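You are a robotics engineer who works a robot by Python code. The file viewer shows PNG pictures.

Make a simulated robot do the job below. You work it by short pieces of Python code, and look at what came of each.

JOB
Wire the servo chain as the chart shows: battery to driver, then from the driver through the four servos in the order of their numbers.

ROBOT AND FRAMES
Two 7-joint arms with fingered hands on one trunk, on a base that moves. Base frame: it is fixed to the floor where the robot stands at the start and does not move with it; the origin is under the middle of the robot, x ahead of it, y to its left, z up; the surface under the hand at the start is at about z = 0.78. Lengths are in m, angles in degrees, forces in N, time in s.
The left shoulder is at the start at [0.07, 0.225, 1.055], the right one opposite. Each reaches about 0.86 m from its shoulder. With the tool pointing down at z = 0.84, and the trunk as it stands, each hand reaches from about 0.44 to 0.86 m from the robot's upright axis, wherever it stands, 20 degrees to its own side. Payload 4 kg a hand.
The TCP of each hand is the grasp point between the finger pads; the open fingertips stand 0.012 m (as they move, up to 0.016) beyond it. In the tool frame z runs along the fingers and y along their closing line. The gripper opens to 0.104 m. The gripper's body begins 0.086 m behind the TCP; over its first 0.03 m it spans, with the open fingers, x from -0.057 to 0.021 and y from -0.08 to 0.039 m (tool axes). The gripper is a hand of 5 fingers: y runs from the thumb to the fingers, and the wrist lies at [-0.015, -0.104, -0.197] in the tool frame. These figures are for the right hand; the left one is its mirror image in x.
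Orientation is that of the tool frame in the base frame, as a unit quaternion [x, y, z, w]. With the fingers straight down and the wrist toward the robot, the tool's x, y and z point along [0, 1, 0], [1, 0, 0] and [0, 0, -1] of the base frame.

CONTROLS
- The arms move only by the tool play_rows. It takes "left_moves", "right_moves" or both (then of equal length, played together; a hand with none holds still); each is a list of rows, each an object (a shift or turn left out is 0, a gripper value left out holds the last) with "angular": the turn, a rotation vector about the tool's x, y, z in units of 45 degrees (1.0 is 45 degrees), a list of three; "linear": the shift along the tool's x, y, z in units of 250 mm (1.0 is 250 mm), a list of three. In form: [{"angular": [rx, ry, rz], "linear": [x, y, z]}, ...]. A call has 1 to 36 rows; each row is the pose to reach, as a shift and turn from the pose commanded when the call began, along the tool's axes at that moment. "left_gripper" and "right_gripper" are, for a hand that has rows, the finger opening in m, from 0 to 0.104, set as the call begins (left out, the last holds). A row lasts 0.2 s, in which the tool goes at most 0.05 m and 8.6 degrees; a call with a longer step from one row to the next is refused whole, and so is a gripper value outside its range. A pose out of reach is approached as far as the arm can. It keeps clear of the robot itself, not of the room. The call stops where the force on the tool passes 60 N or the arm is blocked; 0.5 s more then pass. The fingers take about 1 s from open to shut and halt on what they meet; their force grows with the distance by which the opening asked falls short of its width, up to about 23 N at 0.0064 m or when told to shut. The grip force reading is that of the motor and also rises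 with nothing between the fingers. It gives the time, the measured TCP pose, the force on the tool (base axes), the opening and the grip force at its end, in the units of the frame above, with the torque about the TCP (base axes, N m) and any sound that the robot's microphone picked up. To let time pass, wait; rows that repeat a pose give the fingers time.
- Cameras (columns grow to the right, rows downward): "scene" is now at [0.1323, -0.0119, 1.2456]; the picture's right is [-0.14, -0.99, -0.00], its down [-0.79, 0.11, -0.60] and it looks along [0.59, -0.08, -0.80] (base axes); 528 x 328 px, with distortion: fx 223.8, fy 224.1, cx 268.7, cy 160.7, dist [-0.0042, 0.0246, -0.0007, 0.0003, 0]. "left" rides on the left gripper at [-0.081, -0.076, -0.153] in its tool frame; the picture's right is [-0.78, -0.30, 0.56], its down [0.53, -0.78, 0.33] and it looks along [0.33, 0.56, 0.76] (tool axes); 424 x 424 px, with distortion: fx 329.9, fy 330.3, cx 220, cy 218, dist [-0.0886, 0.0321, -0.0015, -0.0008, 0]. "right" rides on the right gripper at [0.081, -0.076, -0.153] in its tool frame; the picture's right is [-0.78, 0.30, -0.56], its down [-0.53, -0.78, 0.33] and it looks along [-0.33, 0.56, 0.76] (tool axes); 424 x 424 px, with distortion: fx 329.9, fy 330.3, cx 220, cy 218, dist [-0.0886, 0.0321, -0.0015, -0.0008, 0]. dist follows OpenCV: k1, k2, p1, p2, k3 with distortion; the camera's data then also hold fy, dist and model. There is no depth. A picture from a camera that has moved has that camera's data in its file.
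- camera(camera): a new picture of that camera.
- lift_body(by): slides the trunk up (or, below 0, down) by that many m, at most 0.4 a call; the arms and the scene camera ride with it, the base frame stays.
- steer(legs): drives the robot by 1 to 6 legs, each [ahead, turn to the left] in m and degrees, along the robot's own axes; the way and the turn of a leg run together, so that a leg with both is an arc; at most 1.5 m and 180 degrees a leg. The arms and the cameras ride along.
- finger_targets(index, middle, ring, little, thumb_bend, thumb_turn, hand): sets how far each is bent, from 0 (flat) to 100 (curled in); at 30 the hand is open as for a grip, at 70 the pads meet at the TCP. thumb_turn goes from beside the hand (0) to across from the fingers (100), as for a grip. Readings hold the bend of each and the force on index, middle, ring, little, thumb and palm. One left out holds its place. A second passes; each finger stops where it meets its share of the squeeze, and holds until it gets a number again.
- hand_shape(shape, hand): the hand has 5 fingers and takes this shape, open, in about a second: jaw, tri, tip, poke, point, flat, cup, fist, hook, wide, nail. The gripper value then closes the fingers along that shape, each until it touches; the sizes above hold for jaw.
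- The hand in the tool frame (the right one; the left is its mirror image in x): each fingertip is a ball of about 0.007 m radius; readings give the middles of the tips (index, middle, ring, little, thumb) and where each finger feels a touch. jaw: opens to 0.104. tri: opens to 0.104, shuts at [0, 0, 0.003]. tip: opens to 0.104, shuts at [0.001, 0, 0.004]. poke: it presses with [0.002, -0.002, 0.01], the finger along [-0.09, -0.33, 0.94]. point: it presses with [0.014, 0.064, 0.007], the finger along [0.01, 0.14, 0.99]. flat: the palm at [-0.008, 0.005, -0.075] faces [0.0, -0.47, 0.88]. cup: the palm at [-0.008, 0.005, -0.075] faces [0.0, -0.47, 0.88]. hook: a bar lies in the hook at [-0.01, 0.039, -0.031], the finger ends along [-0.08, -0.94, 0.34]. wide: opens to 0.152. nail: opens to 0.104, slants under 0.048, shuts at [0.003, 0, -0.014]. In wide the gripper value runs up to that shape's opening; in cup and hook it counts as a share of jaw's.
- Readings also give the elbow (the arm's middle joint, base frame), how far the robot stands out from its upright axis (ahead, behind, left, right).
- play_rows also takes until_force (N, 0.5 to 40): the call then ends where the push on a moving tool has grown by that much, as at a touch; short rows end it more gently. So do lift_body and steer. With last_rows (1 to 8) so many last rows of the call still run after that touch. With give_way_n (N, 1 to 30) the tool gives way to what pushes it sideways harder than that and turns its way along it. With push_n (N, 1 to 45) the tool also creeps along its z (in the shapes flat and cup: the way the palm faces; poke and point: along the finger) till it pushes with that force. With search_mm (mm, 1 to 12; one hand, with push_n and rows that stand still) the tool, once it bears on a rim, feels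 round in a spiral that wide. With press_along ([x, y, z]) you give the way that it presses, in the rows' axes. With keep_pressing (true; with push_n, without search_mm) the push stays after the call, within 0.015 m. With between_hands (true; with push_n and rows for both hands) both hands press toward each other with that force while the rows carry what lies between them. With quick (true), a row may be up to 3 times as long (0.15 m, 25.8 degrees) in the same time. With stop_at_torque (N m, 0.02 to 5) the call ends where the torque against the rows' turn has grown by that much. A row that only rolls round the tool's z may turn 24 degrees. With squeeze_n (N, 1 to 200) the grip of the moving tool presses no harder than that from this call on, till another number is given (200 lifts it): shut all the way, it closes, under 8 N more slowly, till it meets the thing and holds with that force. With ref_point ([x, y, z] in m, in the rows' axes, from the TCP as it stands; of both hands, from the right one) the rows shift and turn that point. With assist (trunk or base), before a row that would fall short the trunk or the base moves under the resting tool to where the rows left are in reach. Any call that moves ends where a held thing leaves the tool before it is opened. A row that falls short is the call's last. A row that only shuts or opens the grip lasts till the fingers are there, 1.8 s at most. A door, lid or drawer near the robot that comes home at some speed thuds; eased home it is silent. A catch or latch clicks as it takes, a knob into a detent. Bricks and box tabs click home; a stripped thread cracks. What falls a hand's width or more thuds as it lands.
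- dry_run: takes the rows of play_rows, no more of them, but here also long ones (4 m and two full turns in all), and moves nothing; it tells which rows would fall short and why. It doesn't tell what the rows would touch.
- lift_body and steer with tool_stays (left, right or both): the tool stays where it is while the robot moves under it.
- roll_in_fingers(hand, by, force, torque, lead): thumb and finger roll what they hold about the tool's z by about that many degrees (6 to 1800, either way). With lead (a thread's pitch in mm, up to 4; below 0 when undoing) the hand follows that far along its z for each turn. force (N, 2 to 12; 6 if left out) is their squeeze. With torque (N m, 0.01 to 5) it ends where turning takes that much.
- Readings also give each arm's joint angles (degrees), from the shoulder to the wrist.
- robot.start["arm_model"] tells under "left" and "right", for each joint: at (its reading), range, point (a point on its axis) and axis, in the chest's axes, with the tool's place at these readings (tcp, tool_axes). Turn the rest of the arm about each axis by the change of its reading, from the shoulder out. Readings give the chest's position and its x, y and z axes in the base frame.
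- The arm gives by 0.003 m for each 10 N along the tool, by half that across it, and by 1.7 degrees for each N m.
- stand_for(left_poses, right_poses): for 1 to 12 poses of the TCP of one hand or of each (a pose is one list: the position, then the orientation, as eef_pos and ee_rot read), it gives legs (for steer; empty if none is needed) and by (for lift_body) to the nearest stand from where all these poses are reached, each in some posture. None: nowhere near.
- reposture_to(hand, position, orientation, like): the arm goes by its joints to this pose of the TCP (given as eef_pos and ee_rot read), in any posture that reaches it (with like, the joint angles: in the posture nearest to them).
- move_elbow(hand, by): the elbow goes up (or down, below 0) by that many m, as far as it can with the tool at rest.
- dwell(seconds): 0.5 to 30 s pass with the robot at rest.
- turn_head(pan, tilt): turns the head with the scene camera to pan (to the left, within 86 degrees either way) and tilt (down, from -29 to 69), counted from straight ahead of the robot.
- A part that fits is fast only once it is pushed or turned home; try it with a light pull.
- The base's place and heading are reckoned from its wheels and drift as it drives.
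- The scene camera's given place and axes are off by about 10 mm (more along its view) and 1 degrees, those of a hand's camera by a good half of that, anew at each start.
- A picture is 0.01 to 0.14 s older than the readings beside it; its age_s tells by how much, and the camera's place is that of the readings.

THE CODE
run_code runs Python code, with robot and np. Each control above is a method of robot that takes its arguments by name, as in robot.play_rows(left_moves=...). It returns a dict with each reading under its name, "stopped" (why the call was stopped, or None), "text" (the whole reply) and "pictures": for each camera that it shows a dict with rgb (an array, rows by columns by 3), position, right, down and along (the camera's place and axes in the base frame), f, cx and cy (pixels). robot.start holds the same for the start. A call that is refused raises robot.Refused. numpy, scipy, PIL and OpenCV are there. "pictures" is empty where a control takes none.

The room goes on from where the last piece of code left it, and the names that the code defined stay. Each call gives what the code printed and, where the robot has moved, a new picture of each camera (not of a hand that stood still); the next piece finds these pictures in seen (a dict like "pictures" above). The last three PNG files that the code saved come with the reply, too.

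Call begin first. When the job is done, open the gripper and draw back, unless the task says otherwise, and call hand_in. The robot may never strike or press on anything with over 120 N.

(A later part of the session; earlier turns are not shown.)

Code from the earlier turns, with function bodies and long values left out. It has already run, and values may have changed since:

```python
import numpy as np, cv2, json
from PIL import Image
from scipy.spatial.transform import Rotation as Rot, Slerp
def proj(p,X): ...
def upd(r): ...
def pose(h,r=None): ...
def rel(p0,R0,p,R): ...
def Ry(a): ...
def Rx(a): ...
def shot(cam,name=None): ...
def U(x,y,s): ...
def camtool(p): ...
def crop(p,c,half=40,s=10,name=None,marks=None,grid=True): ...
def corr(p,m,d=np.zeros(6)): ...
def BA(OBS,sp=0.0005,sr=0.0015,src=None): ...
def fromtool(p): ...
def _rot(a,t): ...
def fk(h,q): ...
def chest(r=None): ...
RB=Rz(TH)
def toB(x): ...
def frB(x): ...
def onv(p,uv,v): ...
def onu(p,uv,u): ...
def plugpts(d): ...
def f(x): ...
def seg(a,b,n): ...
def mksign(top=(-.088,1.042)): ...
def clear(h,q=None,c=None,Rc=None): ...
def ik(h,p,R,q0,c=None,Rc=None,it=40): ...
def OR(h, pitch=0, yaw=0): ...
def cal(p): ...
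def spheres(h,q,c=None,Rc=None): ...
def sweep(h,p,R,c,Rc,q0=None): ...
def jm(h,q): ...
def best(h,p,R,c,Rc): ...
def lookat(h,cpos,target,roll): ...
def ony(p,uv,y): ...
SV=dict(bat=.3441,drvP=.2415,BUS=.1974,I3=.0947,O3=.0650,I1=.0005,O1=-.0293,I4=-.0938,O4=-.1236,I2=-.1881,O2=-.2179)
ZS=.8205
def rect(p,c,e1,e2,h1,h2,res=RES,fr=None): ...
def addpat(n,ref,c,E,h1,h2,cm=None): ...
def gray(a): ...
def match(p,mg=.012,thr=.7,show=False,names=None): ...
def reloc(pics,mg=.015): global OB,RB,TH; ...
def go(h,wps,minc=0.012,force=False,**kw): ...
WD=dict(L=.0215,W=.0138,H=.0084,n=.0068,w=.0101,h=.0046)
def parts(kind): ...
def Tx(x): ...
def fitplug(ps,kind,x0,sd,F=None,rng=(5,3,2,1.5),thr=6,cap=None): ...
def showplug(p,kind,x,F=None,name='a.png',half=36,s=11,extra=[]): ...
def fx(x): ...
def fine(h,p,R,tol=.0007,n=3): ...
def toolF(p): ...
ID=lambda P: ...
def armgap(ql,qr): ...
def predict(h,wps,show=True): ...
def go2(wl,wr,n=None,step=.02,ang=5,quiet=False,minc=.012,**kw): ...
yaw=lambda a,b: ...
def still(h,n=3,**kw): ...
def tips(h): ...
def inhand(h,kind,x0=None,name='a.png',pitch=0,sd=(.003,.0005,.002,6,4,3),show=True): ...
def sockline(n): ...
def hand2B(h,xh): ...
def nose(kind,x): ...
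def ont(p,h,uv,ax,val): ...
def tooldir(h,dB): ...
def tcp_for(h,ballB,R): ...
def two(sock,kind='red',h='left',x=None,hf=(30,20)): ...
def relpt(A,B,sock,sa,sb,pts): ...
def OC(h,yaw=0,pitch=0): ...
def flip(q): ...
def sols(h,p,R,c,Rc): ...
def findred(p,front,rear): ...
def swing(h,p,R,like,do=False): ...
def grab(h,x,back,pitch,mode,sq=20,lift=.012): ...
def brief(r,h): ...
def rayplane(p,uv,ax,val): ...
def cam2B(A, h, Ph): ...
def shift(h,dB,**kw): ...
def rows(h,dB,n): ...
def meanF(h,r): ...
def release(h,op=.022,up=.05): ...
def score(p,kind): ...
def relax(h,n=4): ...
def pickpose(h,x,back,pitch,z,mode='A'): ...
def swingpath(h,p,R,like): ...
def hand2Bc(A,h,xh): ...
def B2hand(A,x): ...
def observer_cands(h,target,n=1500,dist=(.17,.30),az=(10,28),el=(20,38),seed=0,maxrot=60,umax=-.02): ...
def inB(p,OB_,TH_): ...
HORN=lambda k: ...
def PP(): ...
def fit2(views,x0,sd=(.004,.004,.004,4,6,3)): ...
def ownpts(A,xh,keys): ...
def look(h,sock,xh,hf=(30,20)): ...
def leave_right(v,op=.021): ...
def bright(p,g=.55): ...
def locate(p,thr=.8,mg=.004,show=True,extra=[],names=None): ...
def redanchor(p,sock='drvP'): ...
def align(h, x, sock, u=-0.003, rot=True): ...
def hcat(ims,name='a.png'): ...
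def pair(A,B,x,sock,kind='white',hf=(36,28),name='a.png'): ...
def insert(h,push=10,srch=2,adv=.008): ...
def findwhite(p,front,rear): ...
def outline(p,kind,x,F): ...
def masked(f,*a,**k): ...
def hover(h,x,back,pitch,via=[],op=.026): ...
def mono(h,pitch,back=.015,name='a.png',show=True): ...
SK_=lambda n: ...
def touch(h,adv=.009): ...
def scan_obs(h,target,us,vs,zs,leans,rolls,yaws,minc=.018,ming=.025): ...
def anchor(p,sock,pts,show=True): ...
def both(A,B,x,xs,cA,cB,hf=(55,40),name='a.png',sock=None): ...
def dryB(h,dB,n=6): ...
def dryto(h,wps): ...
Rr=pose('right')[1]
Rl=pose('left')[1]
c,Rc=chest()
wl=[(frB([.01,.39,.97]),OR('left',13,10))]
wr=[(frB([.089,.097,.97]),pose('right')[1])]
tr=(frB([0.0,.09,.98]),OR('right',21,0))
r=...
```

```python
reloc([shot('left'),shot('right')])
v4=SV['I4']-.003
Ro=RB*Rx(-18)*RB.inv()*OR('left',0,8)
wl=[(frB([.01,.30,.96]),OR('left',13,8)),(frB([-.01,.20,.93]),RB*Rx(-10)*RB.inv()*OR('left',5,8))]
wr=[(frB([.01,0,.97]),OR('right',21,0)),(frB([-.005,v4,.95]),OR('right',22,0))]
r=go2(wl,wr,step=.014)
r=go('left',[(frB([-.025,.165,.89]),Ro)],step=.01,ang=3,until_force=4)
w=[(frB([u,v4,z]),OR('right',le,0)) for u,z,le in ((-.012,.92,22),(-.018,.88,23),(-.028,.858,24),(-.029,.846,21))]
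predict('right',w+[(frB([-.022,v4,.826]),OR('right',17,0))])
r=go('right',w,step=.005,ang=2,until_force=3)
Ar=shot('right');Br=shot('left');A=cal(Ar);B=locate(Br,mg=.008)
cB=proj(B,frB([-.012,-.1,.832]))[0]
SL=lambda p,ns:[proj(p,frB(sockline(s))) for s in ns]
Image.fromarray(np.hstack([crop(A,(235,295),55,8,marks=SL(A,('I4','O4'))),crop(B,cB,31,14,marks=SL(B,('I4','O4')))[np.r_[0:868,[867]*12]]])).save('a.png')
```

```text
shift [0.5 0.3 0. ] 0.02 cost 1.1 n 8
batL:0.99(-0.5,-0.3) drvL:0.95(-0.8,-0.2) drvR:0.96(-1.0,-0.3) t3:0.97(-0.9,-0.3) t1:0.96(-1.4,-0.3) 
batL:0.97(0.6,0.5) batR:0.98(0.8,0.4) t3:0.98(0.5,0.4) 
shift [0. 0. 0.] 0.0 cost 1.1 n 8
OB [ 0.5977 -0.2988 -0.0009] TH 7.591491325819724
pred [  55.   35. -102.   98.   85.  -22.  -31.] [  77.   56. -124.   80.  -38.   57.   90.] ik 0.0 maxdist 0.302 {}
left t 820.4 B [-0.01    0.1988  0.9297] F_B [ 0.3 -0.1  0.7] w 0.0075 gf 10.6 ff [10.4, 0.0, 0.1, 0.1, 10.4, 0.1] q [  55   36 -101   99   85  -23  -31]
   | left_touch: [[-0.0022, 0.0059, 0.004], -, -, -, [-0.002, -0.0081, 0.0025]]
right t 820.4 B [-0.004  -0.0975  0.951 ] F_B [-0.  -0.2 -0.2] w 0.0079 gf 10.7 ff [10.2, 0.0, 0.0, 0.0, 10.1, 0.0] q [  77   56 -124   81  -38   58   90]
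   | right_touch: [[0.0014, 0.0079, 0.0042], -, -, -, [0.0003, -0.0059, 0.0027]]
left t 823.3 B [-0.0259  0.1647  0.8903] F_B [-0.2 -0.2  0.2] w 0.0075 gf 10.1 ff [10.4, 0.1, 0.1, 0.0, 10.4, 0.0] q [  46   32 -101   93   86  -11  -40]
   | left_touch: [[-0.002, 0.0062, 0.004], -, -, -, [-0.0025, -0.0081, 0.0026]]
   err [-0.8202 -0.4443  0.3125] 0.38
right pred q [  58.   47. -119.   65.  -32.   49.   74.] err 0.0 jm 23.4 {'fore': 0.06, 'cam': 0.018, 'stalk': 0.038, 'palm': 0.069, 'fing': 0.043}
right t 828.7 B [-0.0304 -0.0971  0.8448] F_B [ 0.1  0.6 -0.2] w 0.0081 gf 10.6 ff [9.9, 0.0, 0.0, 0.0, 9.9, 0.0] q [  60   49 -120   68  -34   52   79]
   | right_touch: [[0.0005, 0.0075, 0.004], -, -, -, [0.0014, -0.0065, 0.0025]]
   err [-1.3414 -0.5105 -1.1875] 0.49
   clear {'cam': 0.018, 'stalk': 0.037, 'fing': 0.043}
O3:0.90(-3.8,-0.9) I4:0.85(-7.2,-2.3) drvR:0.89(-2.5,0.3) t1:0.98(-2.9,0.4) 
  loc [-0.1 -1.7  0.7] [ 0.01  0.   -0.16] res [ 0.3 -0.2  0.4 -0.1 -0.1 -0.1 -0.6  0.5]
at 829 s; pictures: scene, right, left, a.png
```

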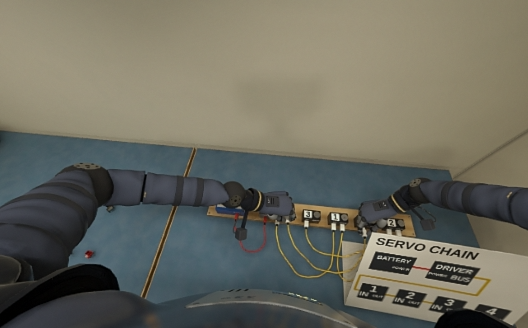

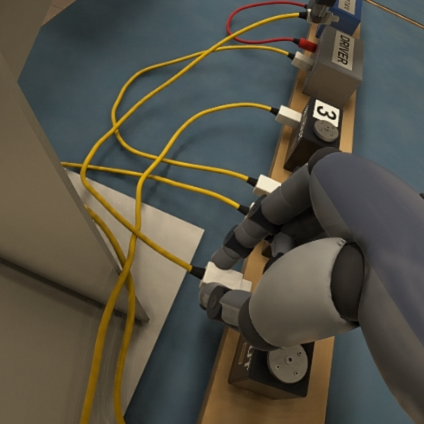

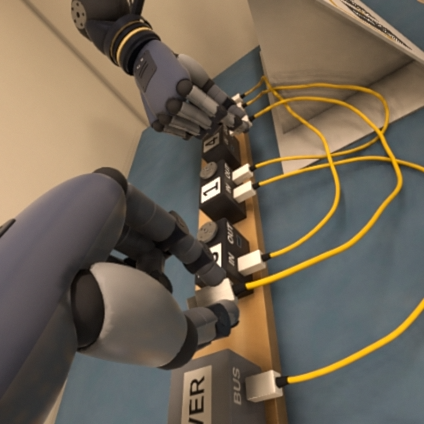

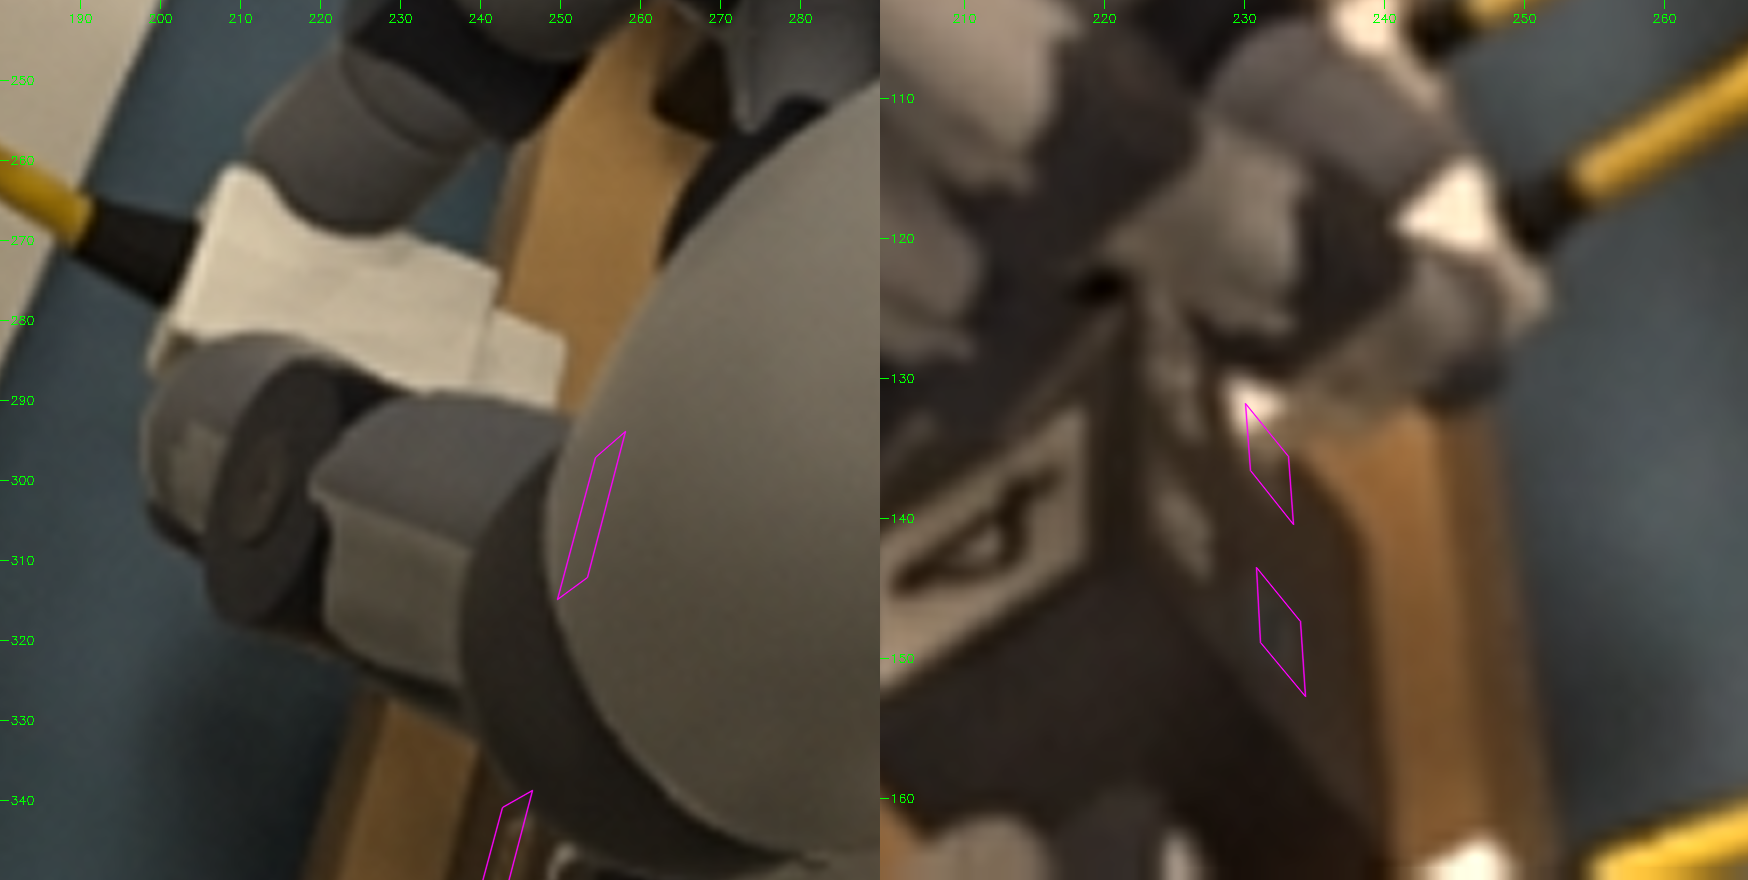

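```python
def gam(p,g=.55):
    q=dict(p);q['rgb']=(255*(p['rgb']/255.)**g).astype(np.uint8);return q
def plugmarks(p,s): 
    y=np.r_[SK_(s),0,0,0];t,R=Tx(y);d=WD
    return outline(p,'white',y,frB)[2]+[proj(p,frB(R.apply([[a,b*d['W']/2,d['H']/2] for a,b in((0,1),(0,-1),(-d['L'],-1),(-d['L'],1),(0,1))])+t))]
A=locate(Ar,mg=.006)
hcat([crop(gam(A),(245,355),30,10,marks=SL(A,('O4',))),crop(A,(265,188),30,10,marks=plugmarks(A,'I1')),crop(gam(B),(236,160),30,10,marks=SL(B,('I4',))+plugmarks(B,'O1'))],'a.png')
```

```text
drvL:0.87(-2.4,2.3) drvR:0.87(-2.3,2.0) t3:0.96(-1.8,1.9) 
  loc [ 1.4 -0.6 -0.4] [-0.03 -0.04 -0.13] res [ 0.1 -0.  -0.   0.  -0.   0. ]
at 829 s; pictures: a.png
```

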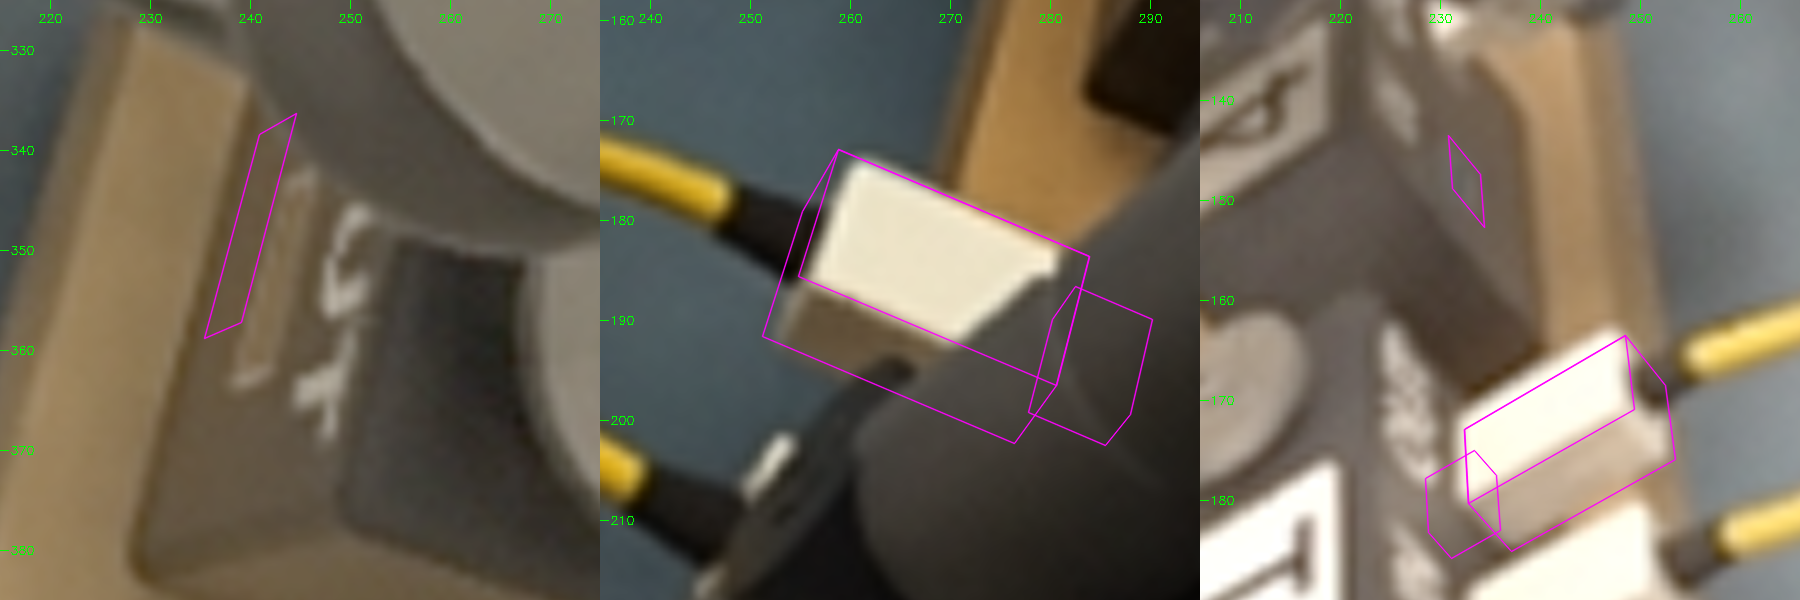

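```python
A=locate(Ar,names=['none'],extra=[('O',SK_('O4'),np.array([242.5,352.7]))]*2)
B=anchor(Br,'O1',dict(RR=(247.8,162.8),bRL=(253,175.3),FR=(231.7,172.3),FL=(232.2,179.5)))
oA=dict(RL=(209,260.3),RR=(201,281),FL=(242.5,274),bRR=(198,286.3),nL=(251,282.3))
oB=dict(RR=(246.3,114),RL=(247.3,121),bRL=(252,125),nR=(228.3,129.7),nL=(229.7,134))
x=fit2([(A,oA,.5),(B,oB,.7)],np.array([-.019,-.094,.839,0,2,0]),sd=(.004,.004,.004,8,4,3));print(fx(x),nose('white',x)*1000)
xh=B2hand(A,x);print(fx(xh))
both(A,B,x,None,(235,295),cB,hf=(55,31),sock='I4')
```

```text
loc [-0.7  1.1  0.1] [0.04 0.03 0.02] res [-0. -0. -0. -0.]

  loc [-0.9 -0.6  0.1] [-0.03  0.03 -0.08] res [ 0.1  0.1 -0.2 -0.1  0.1 -0.1  0.   0.1]
  res [-0.6  0.   1.3  0.2  0.7  0.5 -0.  -0.4  0.7 -0.   1.7  0.3  2.  -1.6  1.  -0.3  2.  -0.4  0.8 -0.5]
pos [-17.9 -93.5 839.2] ypr [ 0.9  2.4 -2. ] [-11.1245 -93.3972 838.949 ]
pos [14.5 -0.1 -1.9] ypr [  1.3 -18.3  -2.3]
at 829 s; pictures: a.png
```

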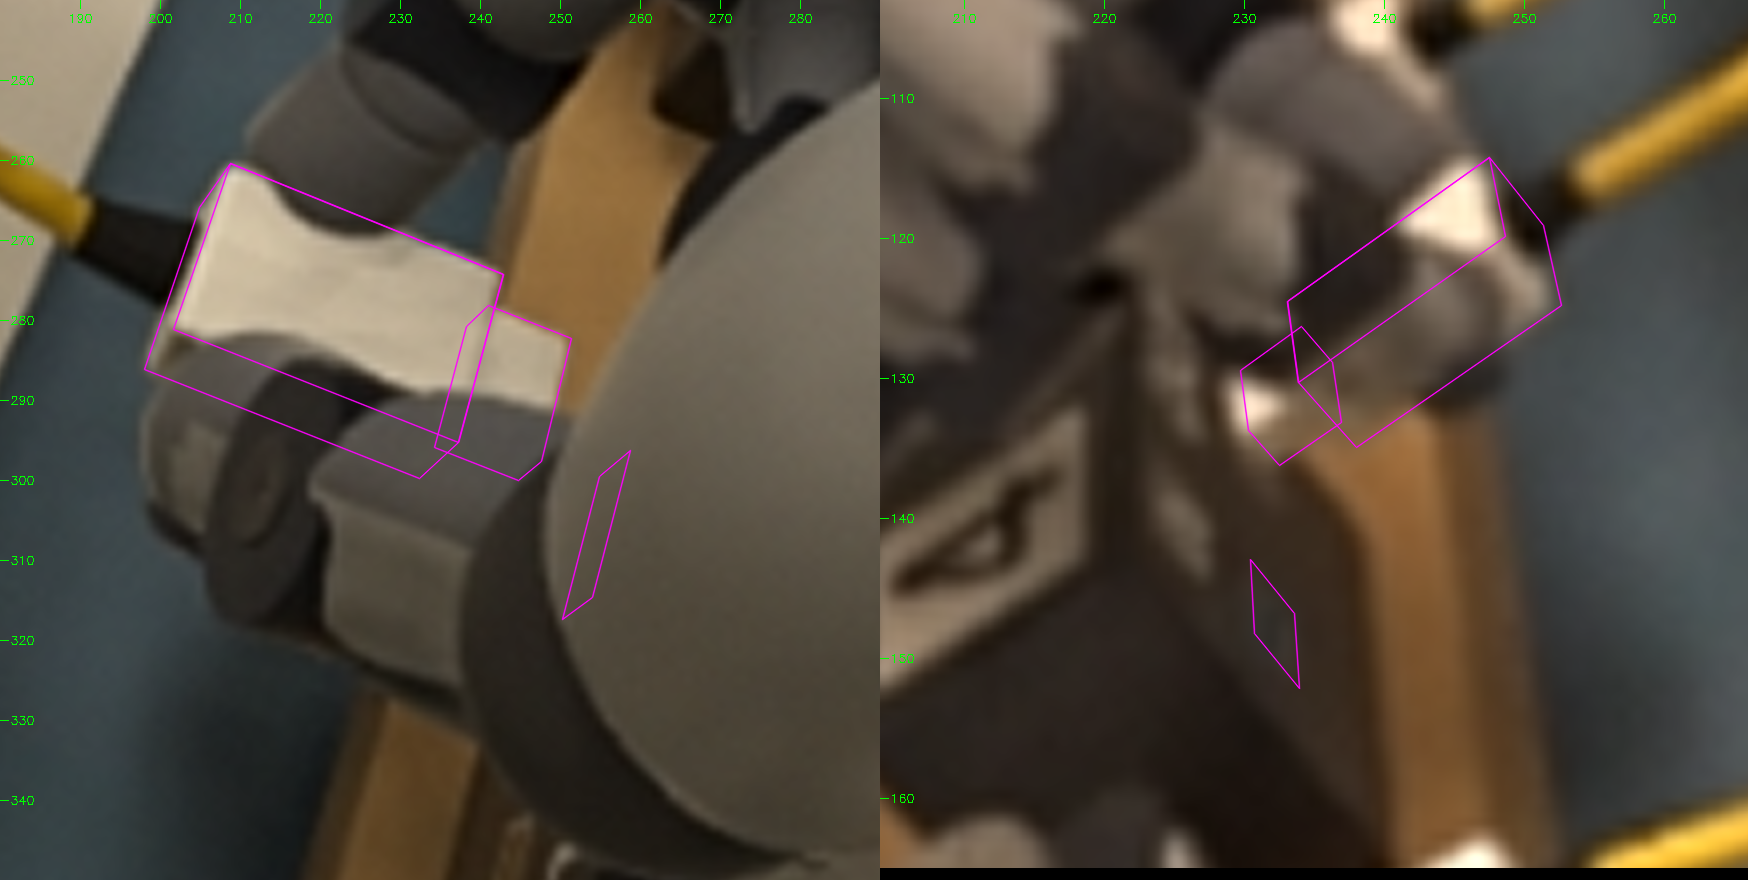

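```python
tp,tR=pose('right');n=nose('white',x);dR=RB*Rot.from_euler('ZYX',[-2.5,-3,1],degrees=True)*RB.inv()
p1=frB([-.004,SV['I4']-.0003,ZS])+dR.apply(tp-frB(n));R1=dR*tR;print(toB(p1))
w=[(p1+RB.apply([-.002,0,.010]),Rot.from_rotvec(dR.as_rotvec()*.5)*tR),(p1,R1)];predict('right',w)
r=go('right',w,step=.003,ang=1.5,until_force=2.5);print(fine('right',p1,R1))
Ar=shot('right');Br=shot('left');A=cal(Ar);B=cal(Br)
hcat([crop(gam(A,.75),(232,315),55,8,marks=SL(A,('I4','O4'))),crop(gam(B,.75),(238,152),31,14)[np.r_[0:868,[867]*12]]],'a.png')
```

```text
[-0.0237 -0.0971  0.8253]
right pred q [  56.   48. -117.   64.  -31.   49.   74.] err 0.0 jm 28.9 {'fore': 0.054, 'cam': 0.016, 'stalk': 0.038, 'palm': 0.067, 'fing': 0.04}
right t 831.4 B [-0.022  -0.0979  0.8265] F_B [ 0.1  0.4 -0.1] w 0.0077 gf 10.3 ff [10.1, 0.0, 0.0, 0.0, 10.0, 0.0] q [  56   48 -117   64  -31   50   75]
   | right_touch: [[0.0007, 0.0068, 0.0037], -, -, -, [0.0, -0.0065, 0.0025]]
   err [ 1.7666 -0.6363  1.2316] 0.2
   clear {'fore': 0.056, 'cam': 0.018, 'stalk': 0.04, 'fing': 0.042}
[ 0.3666  0.4637 -0.3684]
at 832 s; pictures: scene, right, a.png
```

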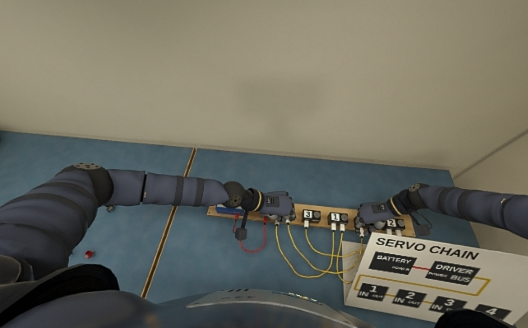

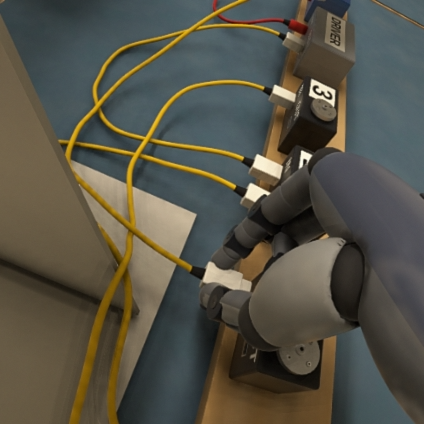

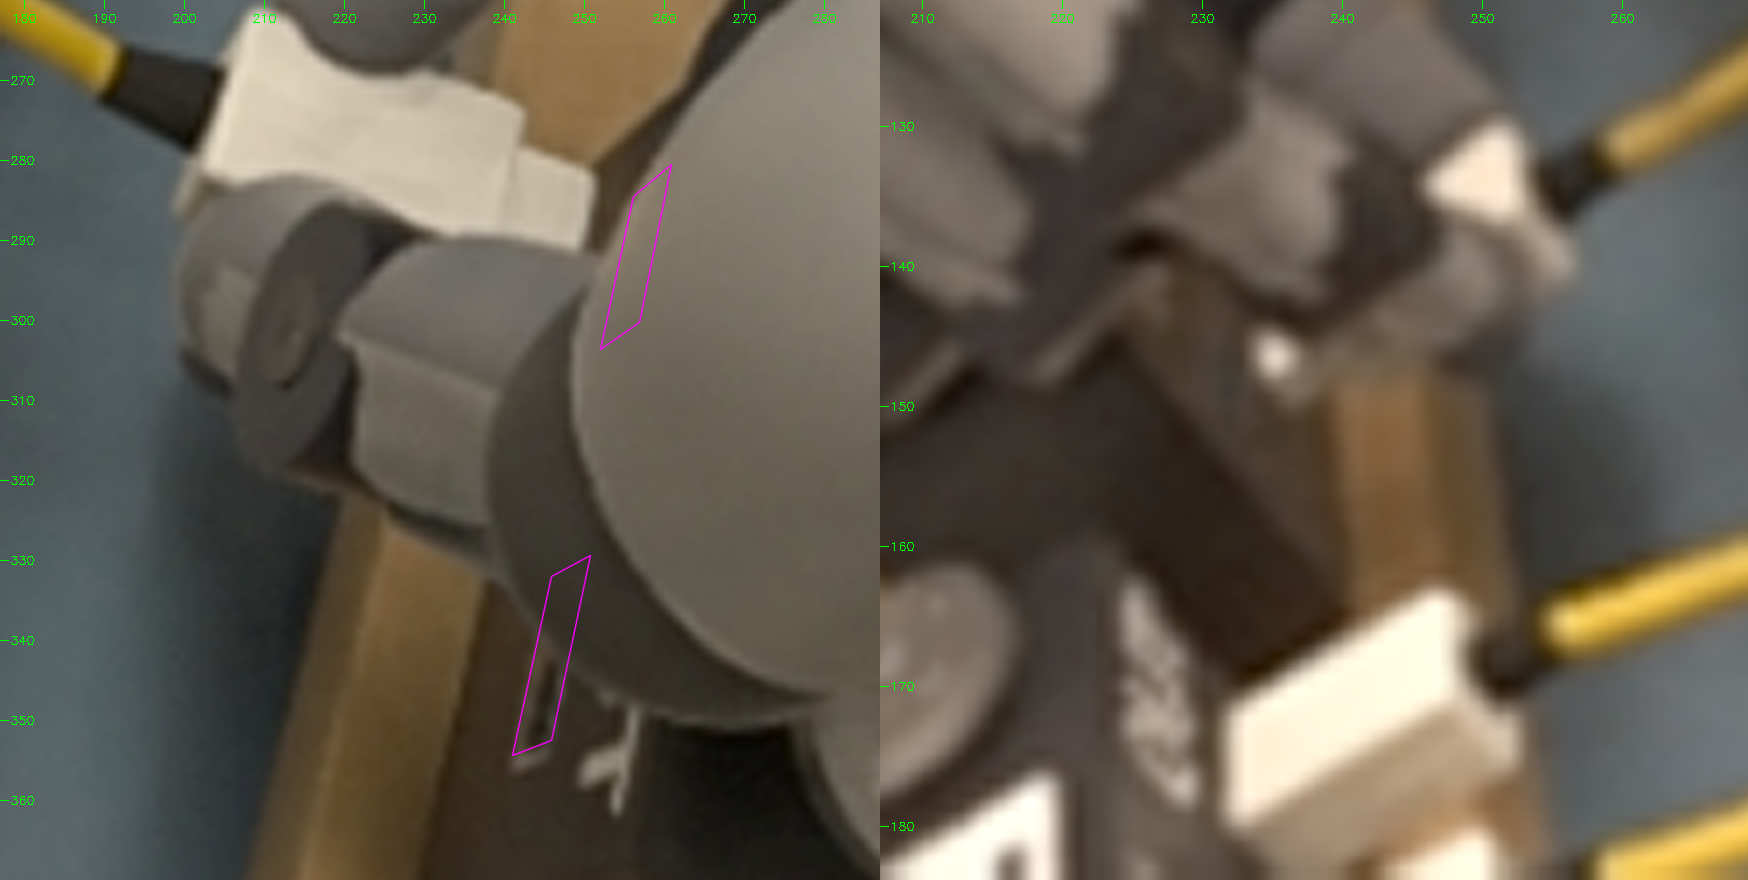

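```python
A=locate(Ar,names=['none'],extra=[('O',SK_('O4')+[0,-.0063,0],np.array([243.2,355.6]))]*2)
B=anchor(Br,'O1',dict(RR=(247.6,162.9),bRL=(252.8,175.3),FR=(231.7,172.3),FL=(232.2,179.7)))
oA=dict(RL=(209,260.7),RR=(202,281.8),FL=(242.7,273.3),bRR=(198.5,286.7),nL=(251.5,281.5))
oB=dict(RR=(251.7,129.3),RL=(252.6,136.3),bRL=(256.7,140.5),nR=(233.7,144.5),nL=(234.5,148))
x=fit2([(A,oA,.5),(B,oB,.7)],hand2Bc(A,'right',xh),sd=(.003,.003,.003,8,3,3));print(fx(x),nose('white',x)*1000,nose('white',hand2Bc(A,'right',xh))*1000)
both(gam(A,.75),gam(B,.6),x,None,(232,305),(240,145),hf=(55,22),sock='I4')
```

```text
loc [-0.2  0.9  0.2] [0.04 0.01 0.01] res [ 0. -0.  0. -0.]

  loc [-1.  -0.5  0.2] [-0.03  0.03 -0.09] res [ 0.2  0.  -0.1 -0.1  0.  -0.  -0.1 -0. ]
  res [-0.6 -0.2  0.9 -0.   0.7  0.6  0.   0.   0.3 -0.2  0.8  0.8  1.1 -1.   0.5 -0.2  1.1 -1.2  0.7  0. ]
pos [-11.4 -92.8 819.1] ypr [ 0.6  0.5 -1.1] [ -4.6144 -92.6867 818.9852] [ -4.7272 -93.1577 818.7177]
at 832 s; pictures: a.png
```

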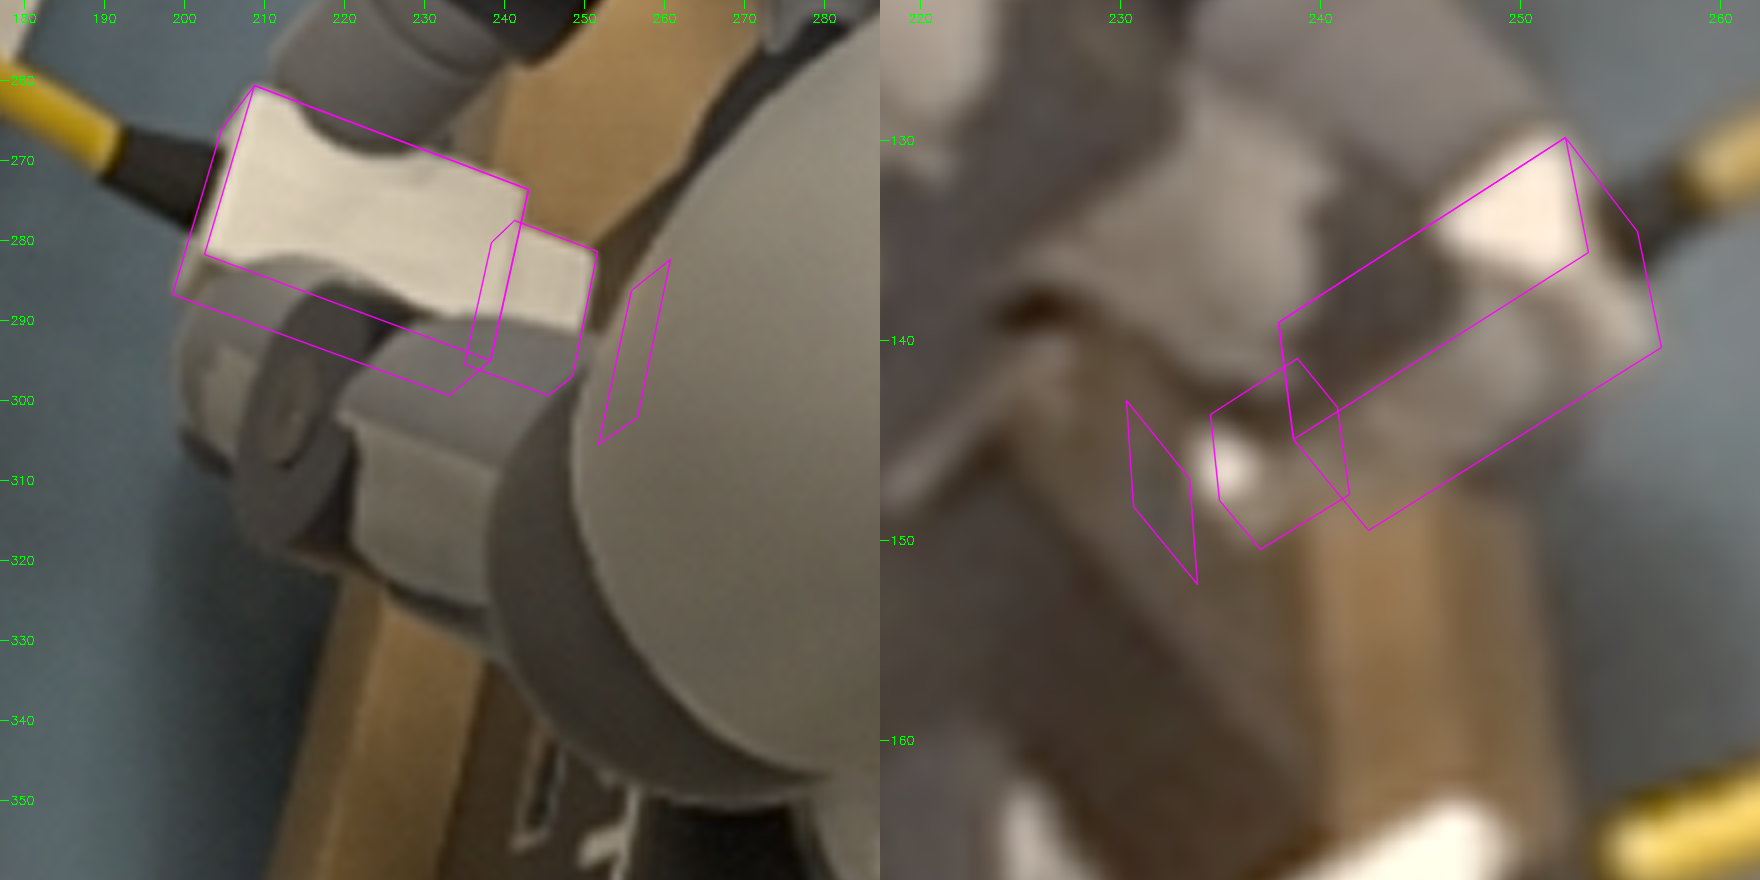

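```python
p0=toB(pose('right')[0])
r=upd(robot.play_rows(**rows('right',[.001,-.0015,.0014],3)));print(((toB(pose('right')[0])-p0)*1000).round(1))
r=touch('right',.009)
Ar=shot('right');Br=shot('left');A=cal(Ar);B=cal(Br)
hcat([crop(gam(A,.75),(232,310),55,8),crop(gam(B,.7),(240,152),22,20)],'a.png')
```

```text
[ 0.8 -0.7  1.6]
right t 835.3 B [-0.0179 -0.0986  0.8268] F_B [-0.1 -0.3  0. ] w 0.0075 gf 15.4 ff [13.8, 0.1, 0.0, 0.1, 14.2, 0.0] q [  56   48 -116   63  -31   50   75]
   | right_touch: [[0.0021, 0.0069, 0.0036], -, -, -, [0.0013, -0.0066, 0.0039]]
   | stopped in row 10 (right hand): the force on the tool changed by as much as was asked; the commanded pose now lies on the row's line, as far along as the tool got
   moved [ 4.6 -1.2  0.3]
at 835 s; pictures: scene, right, a.png
```

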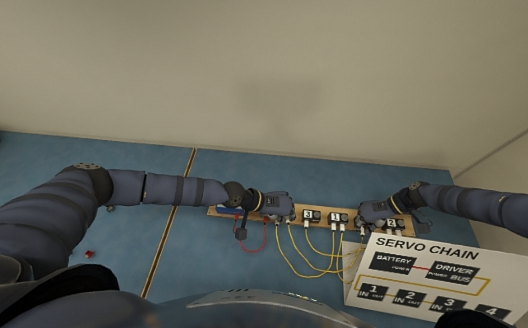

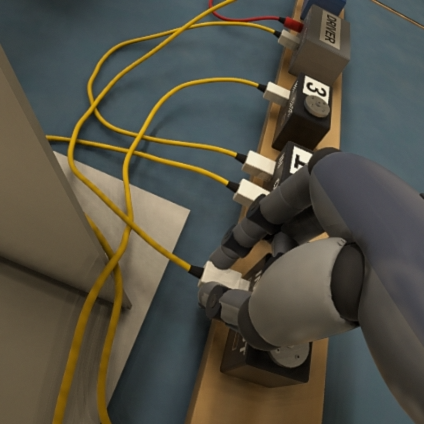

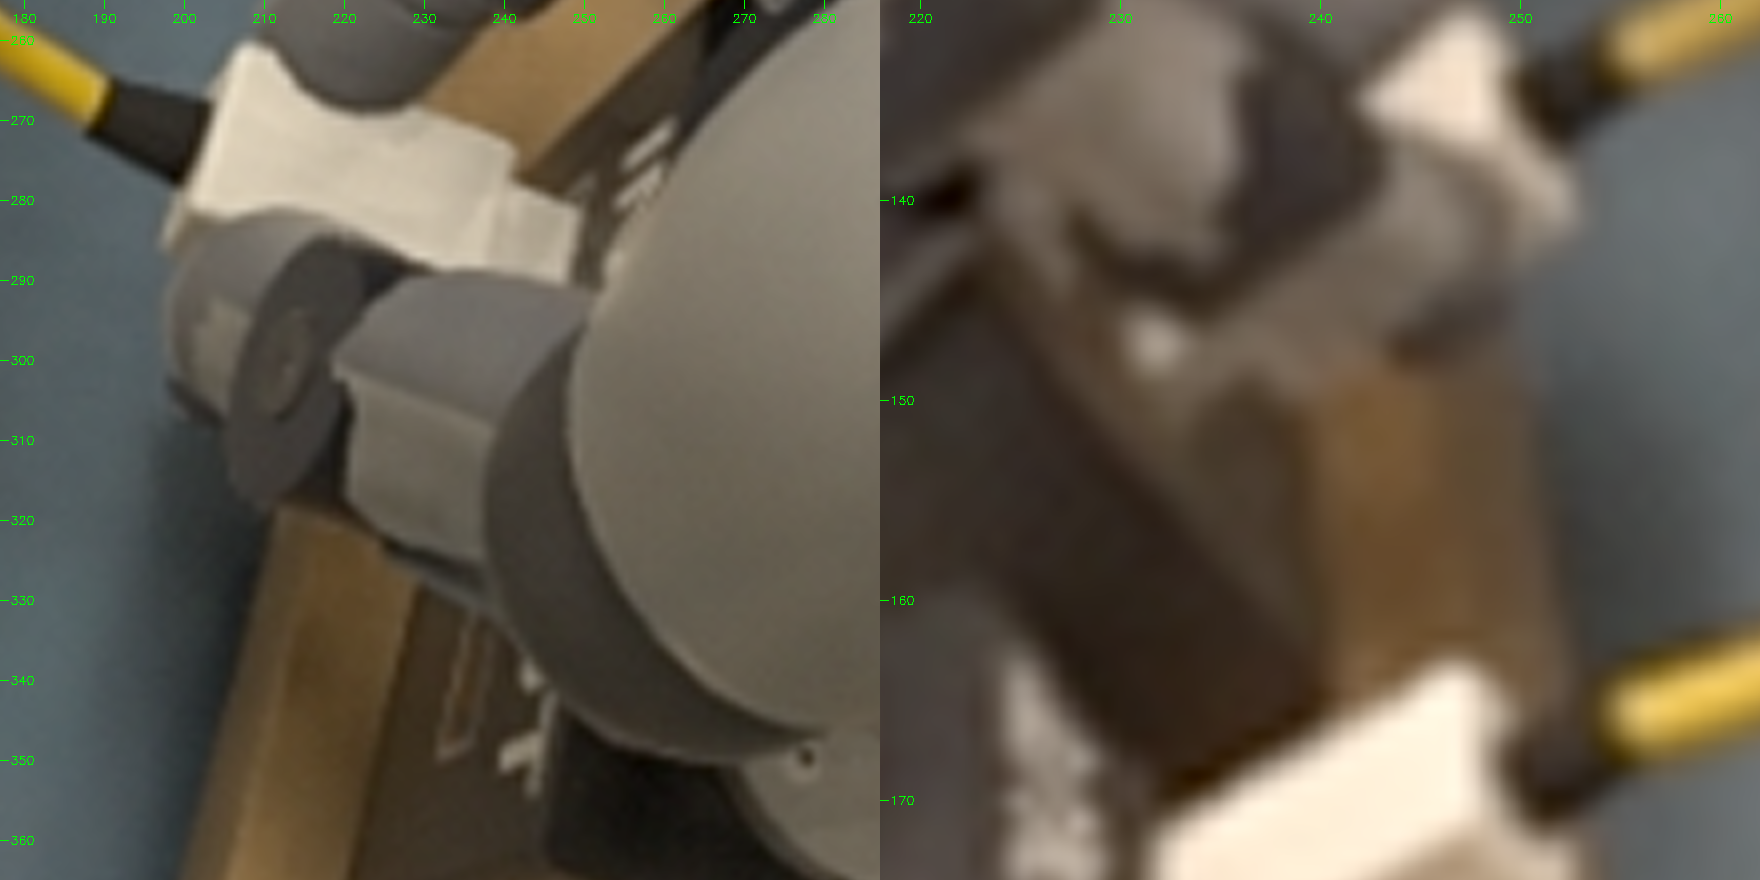

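```python
p0=toB(pose('right')[0])
r=still('right',12,push_n=10,press_along=tooldir('right',[1,0,0]));brief(r,'right');print('   moved',((toB(pose('right')[0])-p0)*1000).round(1))
print([l for l in r['text'].split('\n') if 'heard' in l or 'right_torque' in l]);tips('right')
Ar=shot('right');Br=shot('left');A=cal(Ar);B=cal(Br)
hcat([crop(gam(A,.75),(232,300),55,8),crop(gam(B,.7),(240,147),22,20)],'a.png')
```

```text
right t 837.9 B [-0.0115 -0.0972  0.826 ] F_B [-10.7   0.5   2.3] w 0.0071 gf 22.7 ff [22.4, 0.1, 0.1, 0.0, 21.9, 0.0] q [  56   46 -116   61  -31   52   75]
   | right_mean force: [-7.54, -0.5, 1.63]
   | right_touch: [[0.0023, 0.0085, 0.0041], -, -, -, [0.0028, -0.0063, 0.0027]]
   moved [ 6.3  1.4 -0.8]
['right_torque: [0.01, 0.06, 0.03]']
   tips [0.0024, 0.0107, 0.0039] [0.0026, -0.0109, 0.0032] bend [66.0, 100.0, 100.0, 100.0, 67.0, 100.0]
at 838 s; pictures: scene, right, a.png
```

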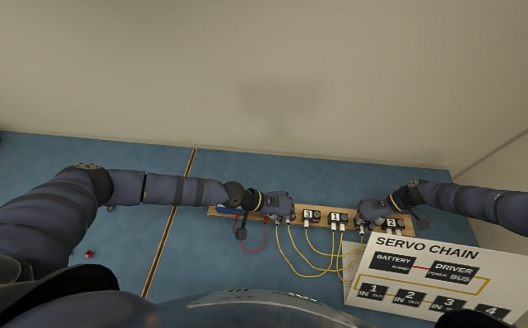

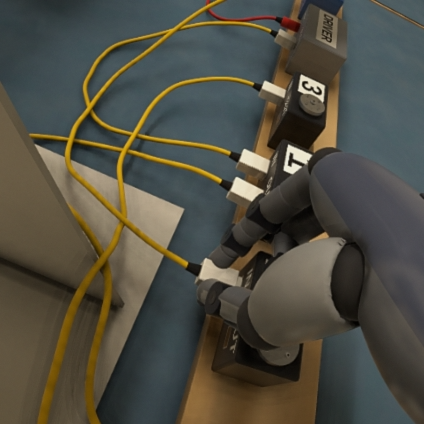

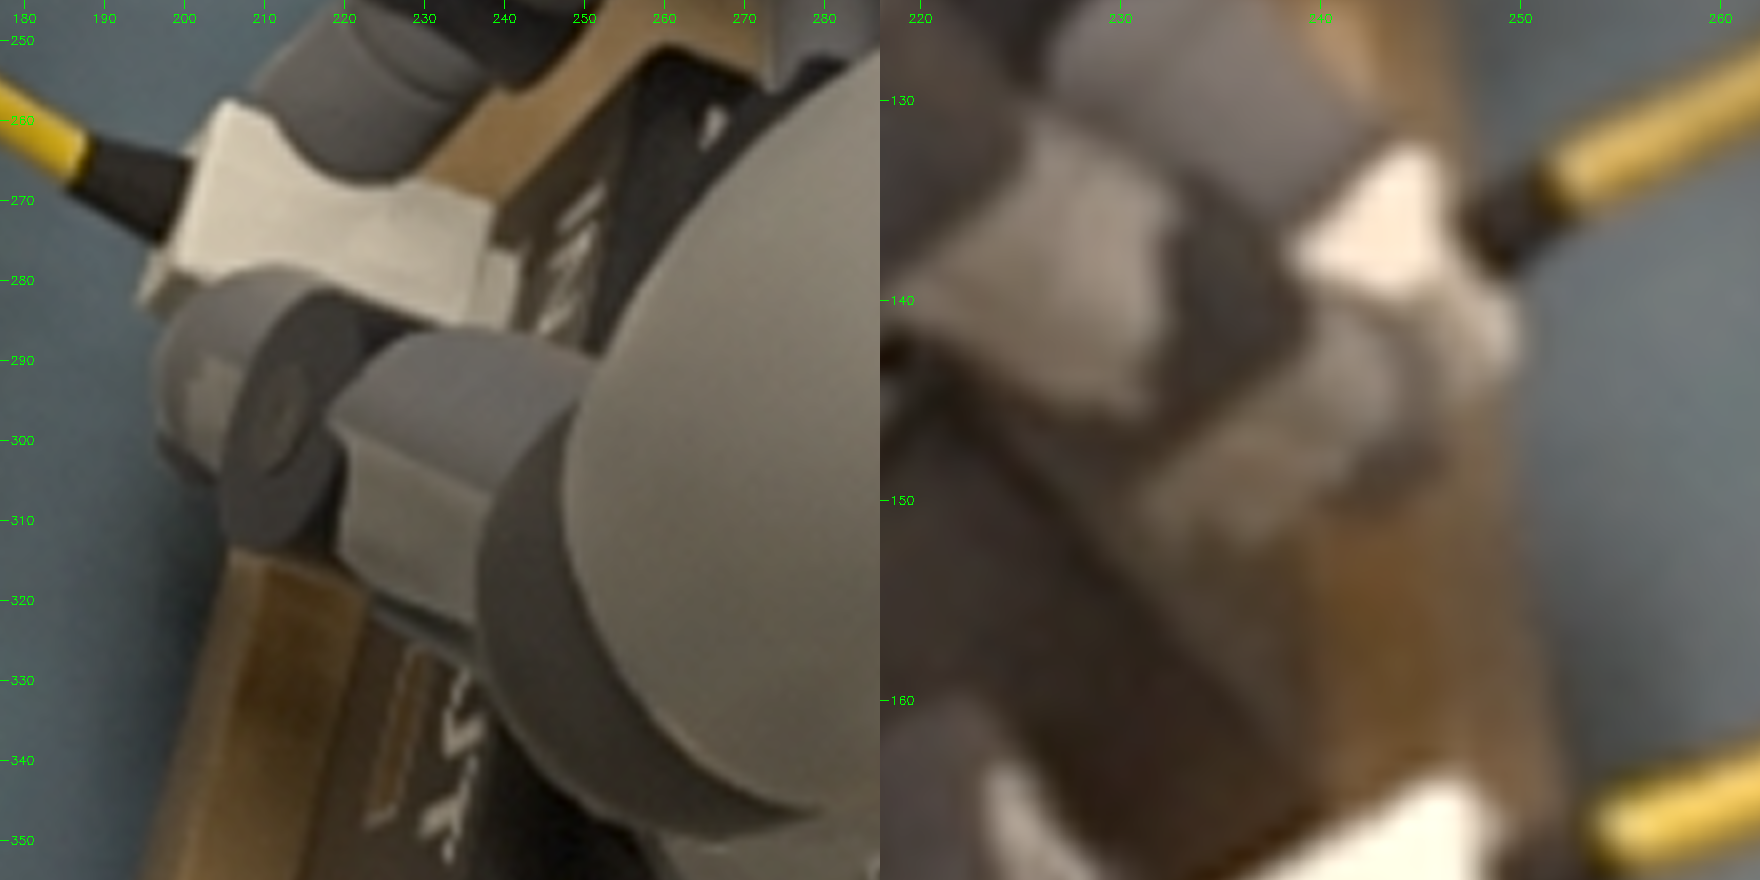

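```python
p0=toB(pose('right')[0])
tp,tR=pose('right');piv=tp+tR.apply([.002,0,.0035]);rv=RB.apply([0,np.radians(-2),0]);rws=[]
for k in (1,2,3,4,4,4,4,4,4,4,4,4):
    d=Rot.from_rotvec(rv*k/4);rws.append(rel(tp,tR,piv+d.apply(tp-piv),d*tR))
r=upd(robot.play_rows(right_moves=rws,push_n=14,press_along=tooldir('right',[1,0,0])));brief(r,'right');print('   moved',((toB(pose('right')[0])-p0)*1000).round(1))
print([l for l in r['text'].split('\n') if 'heard' in l or 'right_torque' in l]);tips('right');print(clear('right'))
Ar=shot('right');Br=shot('left');A=cal(Ar);B=cal(Br)
hcat([crop(gam(A,.75),(232,300),55,8),crop(gam(B,.7),(240,147),22,20)],'a.png')
```

```text
right t 840.5 B [-0.0098 -0.0977  0.825 ] F_B [-13.3   1.7   0.5] w 0.007 gf 23.3 ff [22.3, 0.0, 0.1, 0.0, 22.4, 0.0] q [  56   47 -115   61  -31   51   73]
   | right_mean force: [-12.99, -0.81, 0.71]
   | right_touch: [[0.001, 0.0085, 0.0045], -, -, -, [0.0027, -0.0057, 0.0028]]
   | heard: snap
   moved [ 1.8 -0.4 -1. ]
['right_torque: [0.03, 0.05, 0.07]', 'heard: snap']
   tips [0.0008, 0.0107, 0.0041] [0.003, -0.0114, 0.0034] bend [66.0, 100.0, 100.0, 100.0, 67.0, 100.0]
{'upper': 0.166, 'fore': 0.06, 'wrist': 0.111, 'cam': 0.027, 'stalk': 0.05, 'palm': 0.08, 'fing': 0.054, 'wallR': 0.211, 'table': 0.175}
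at 841 s; pictures: scene, right, a.png
```

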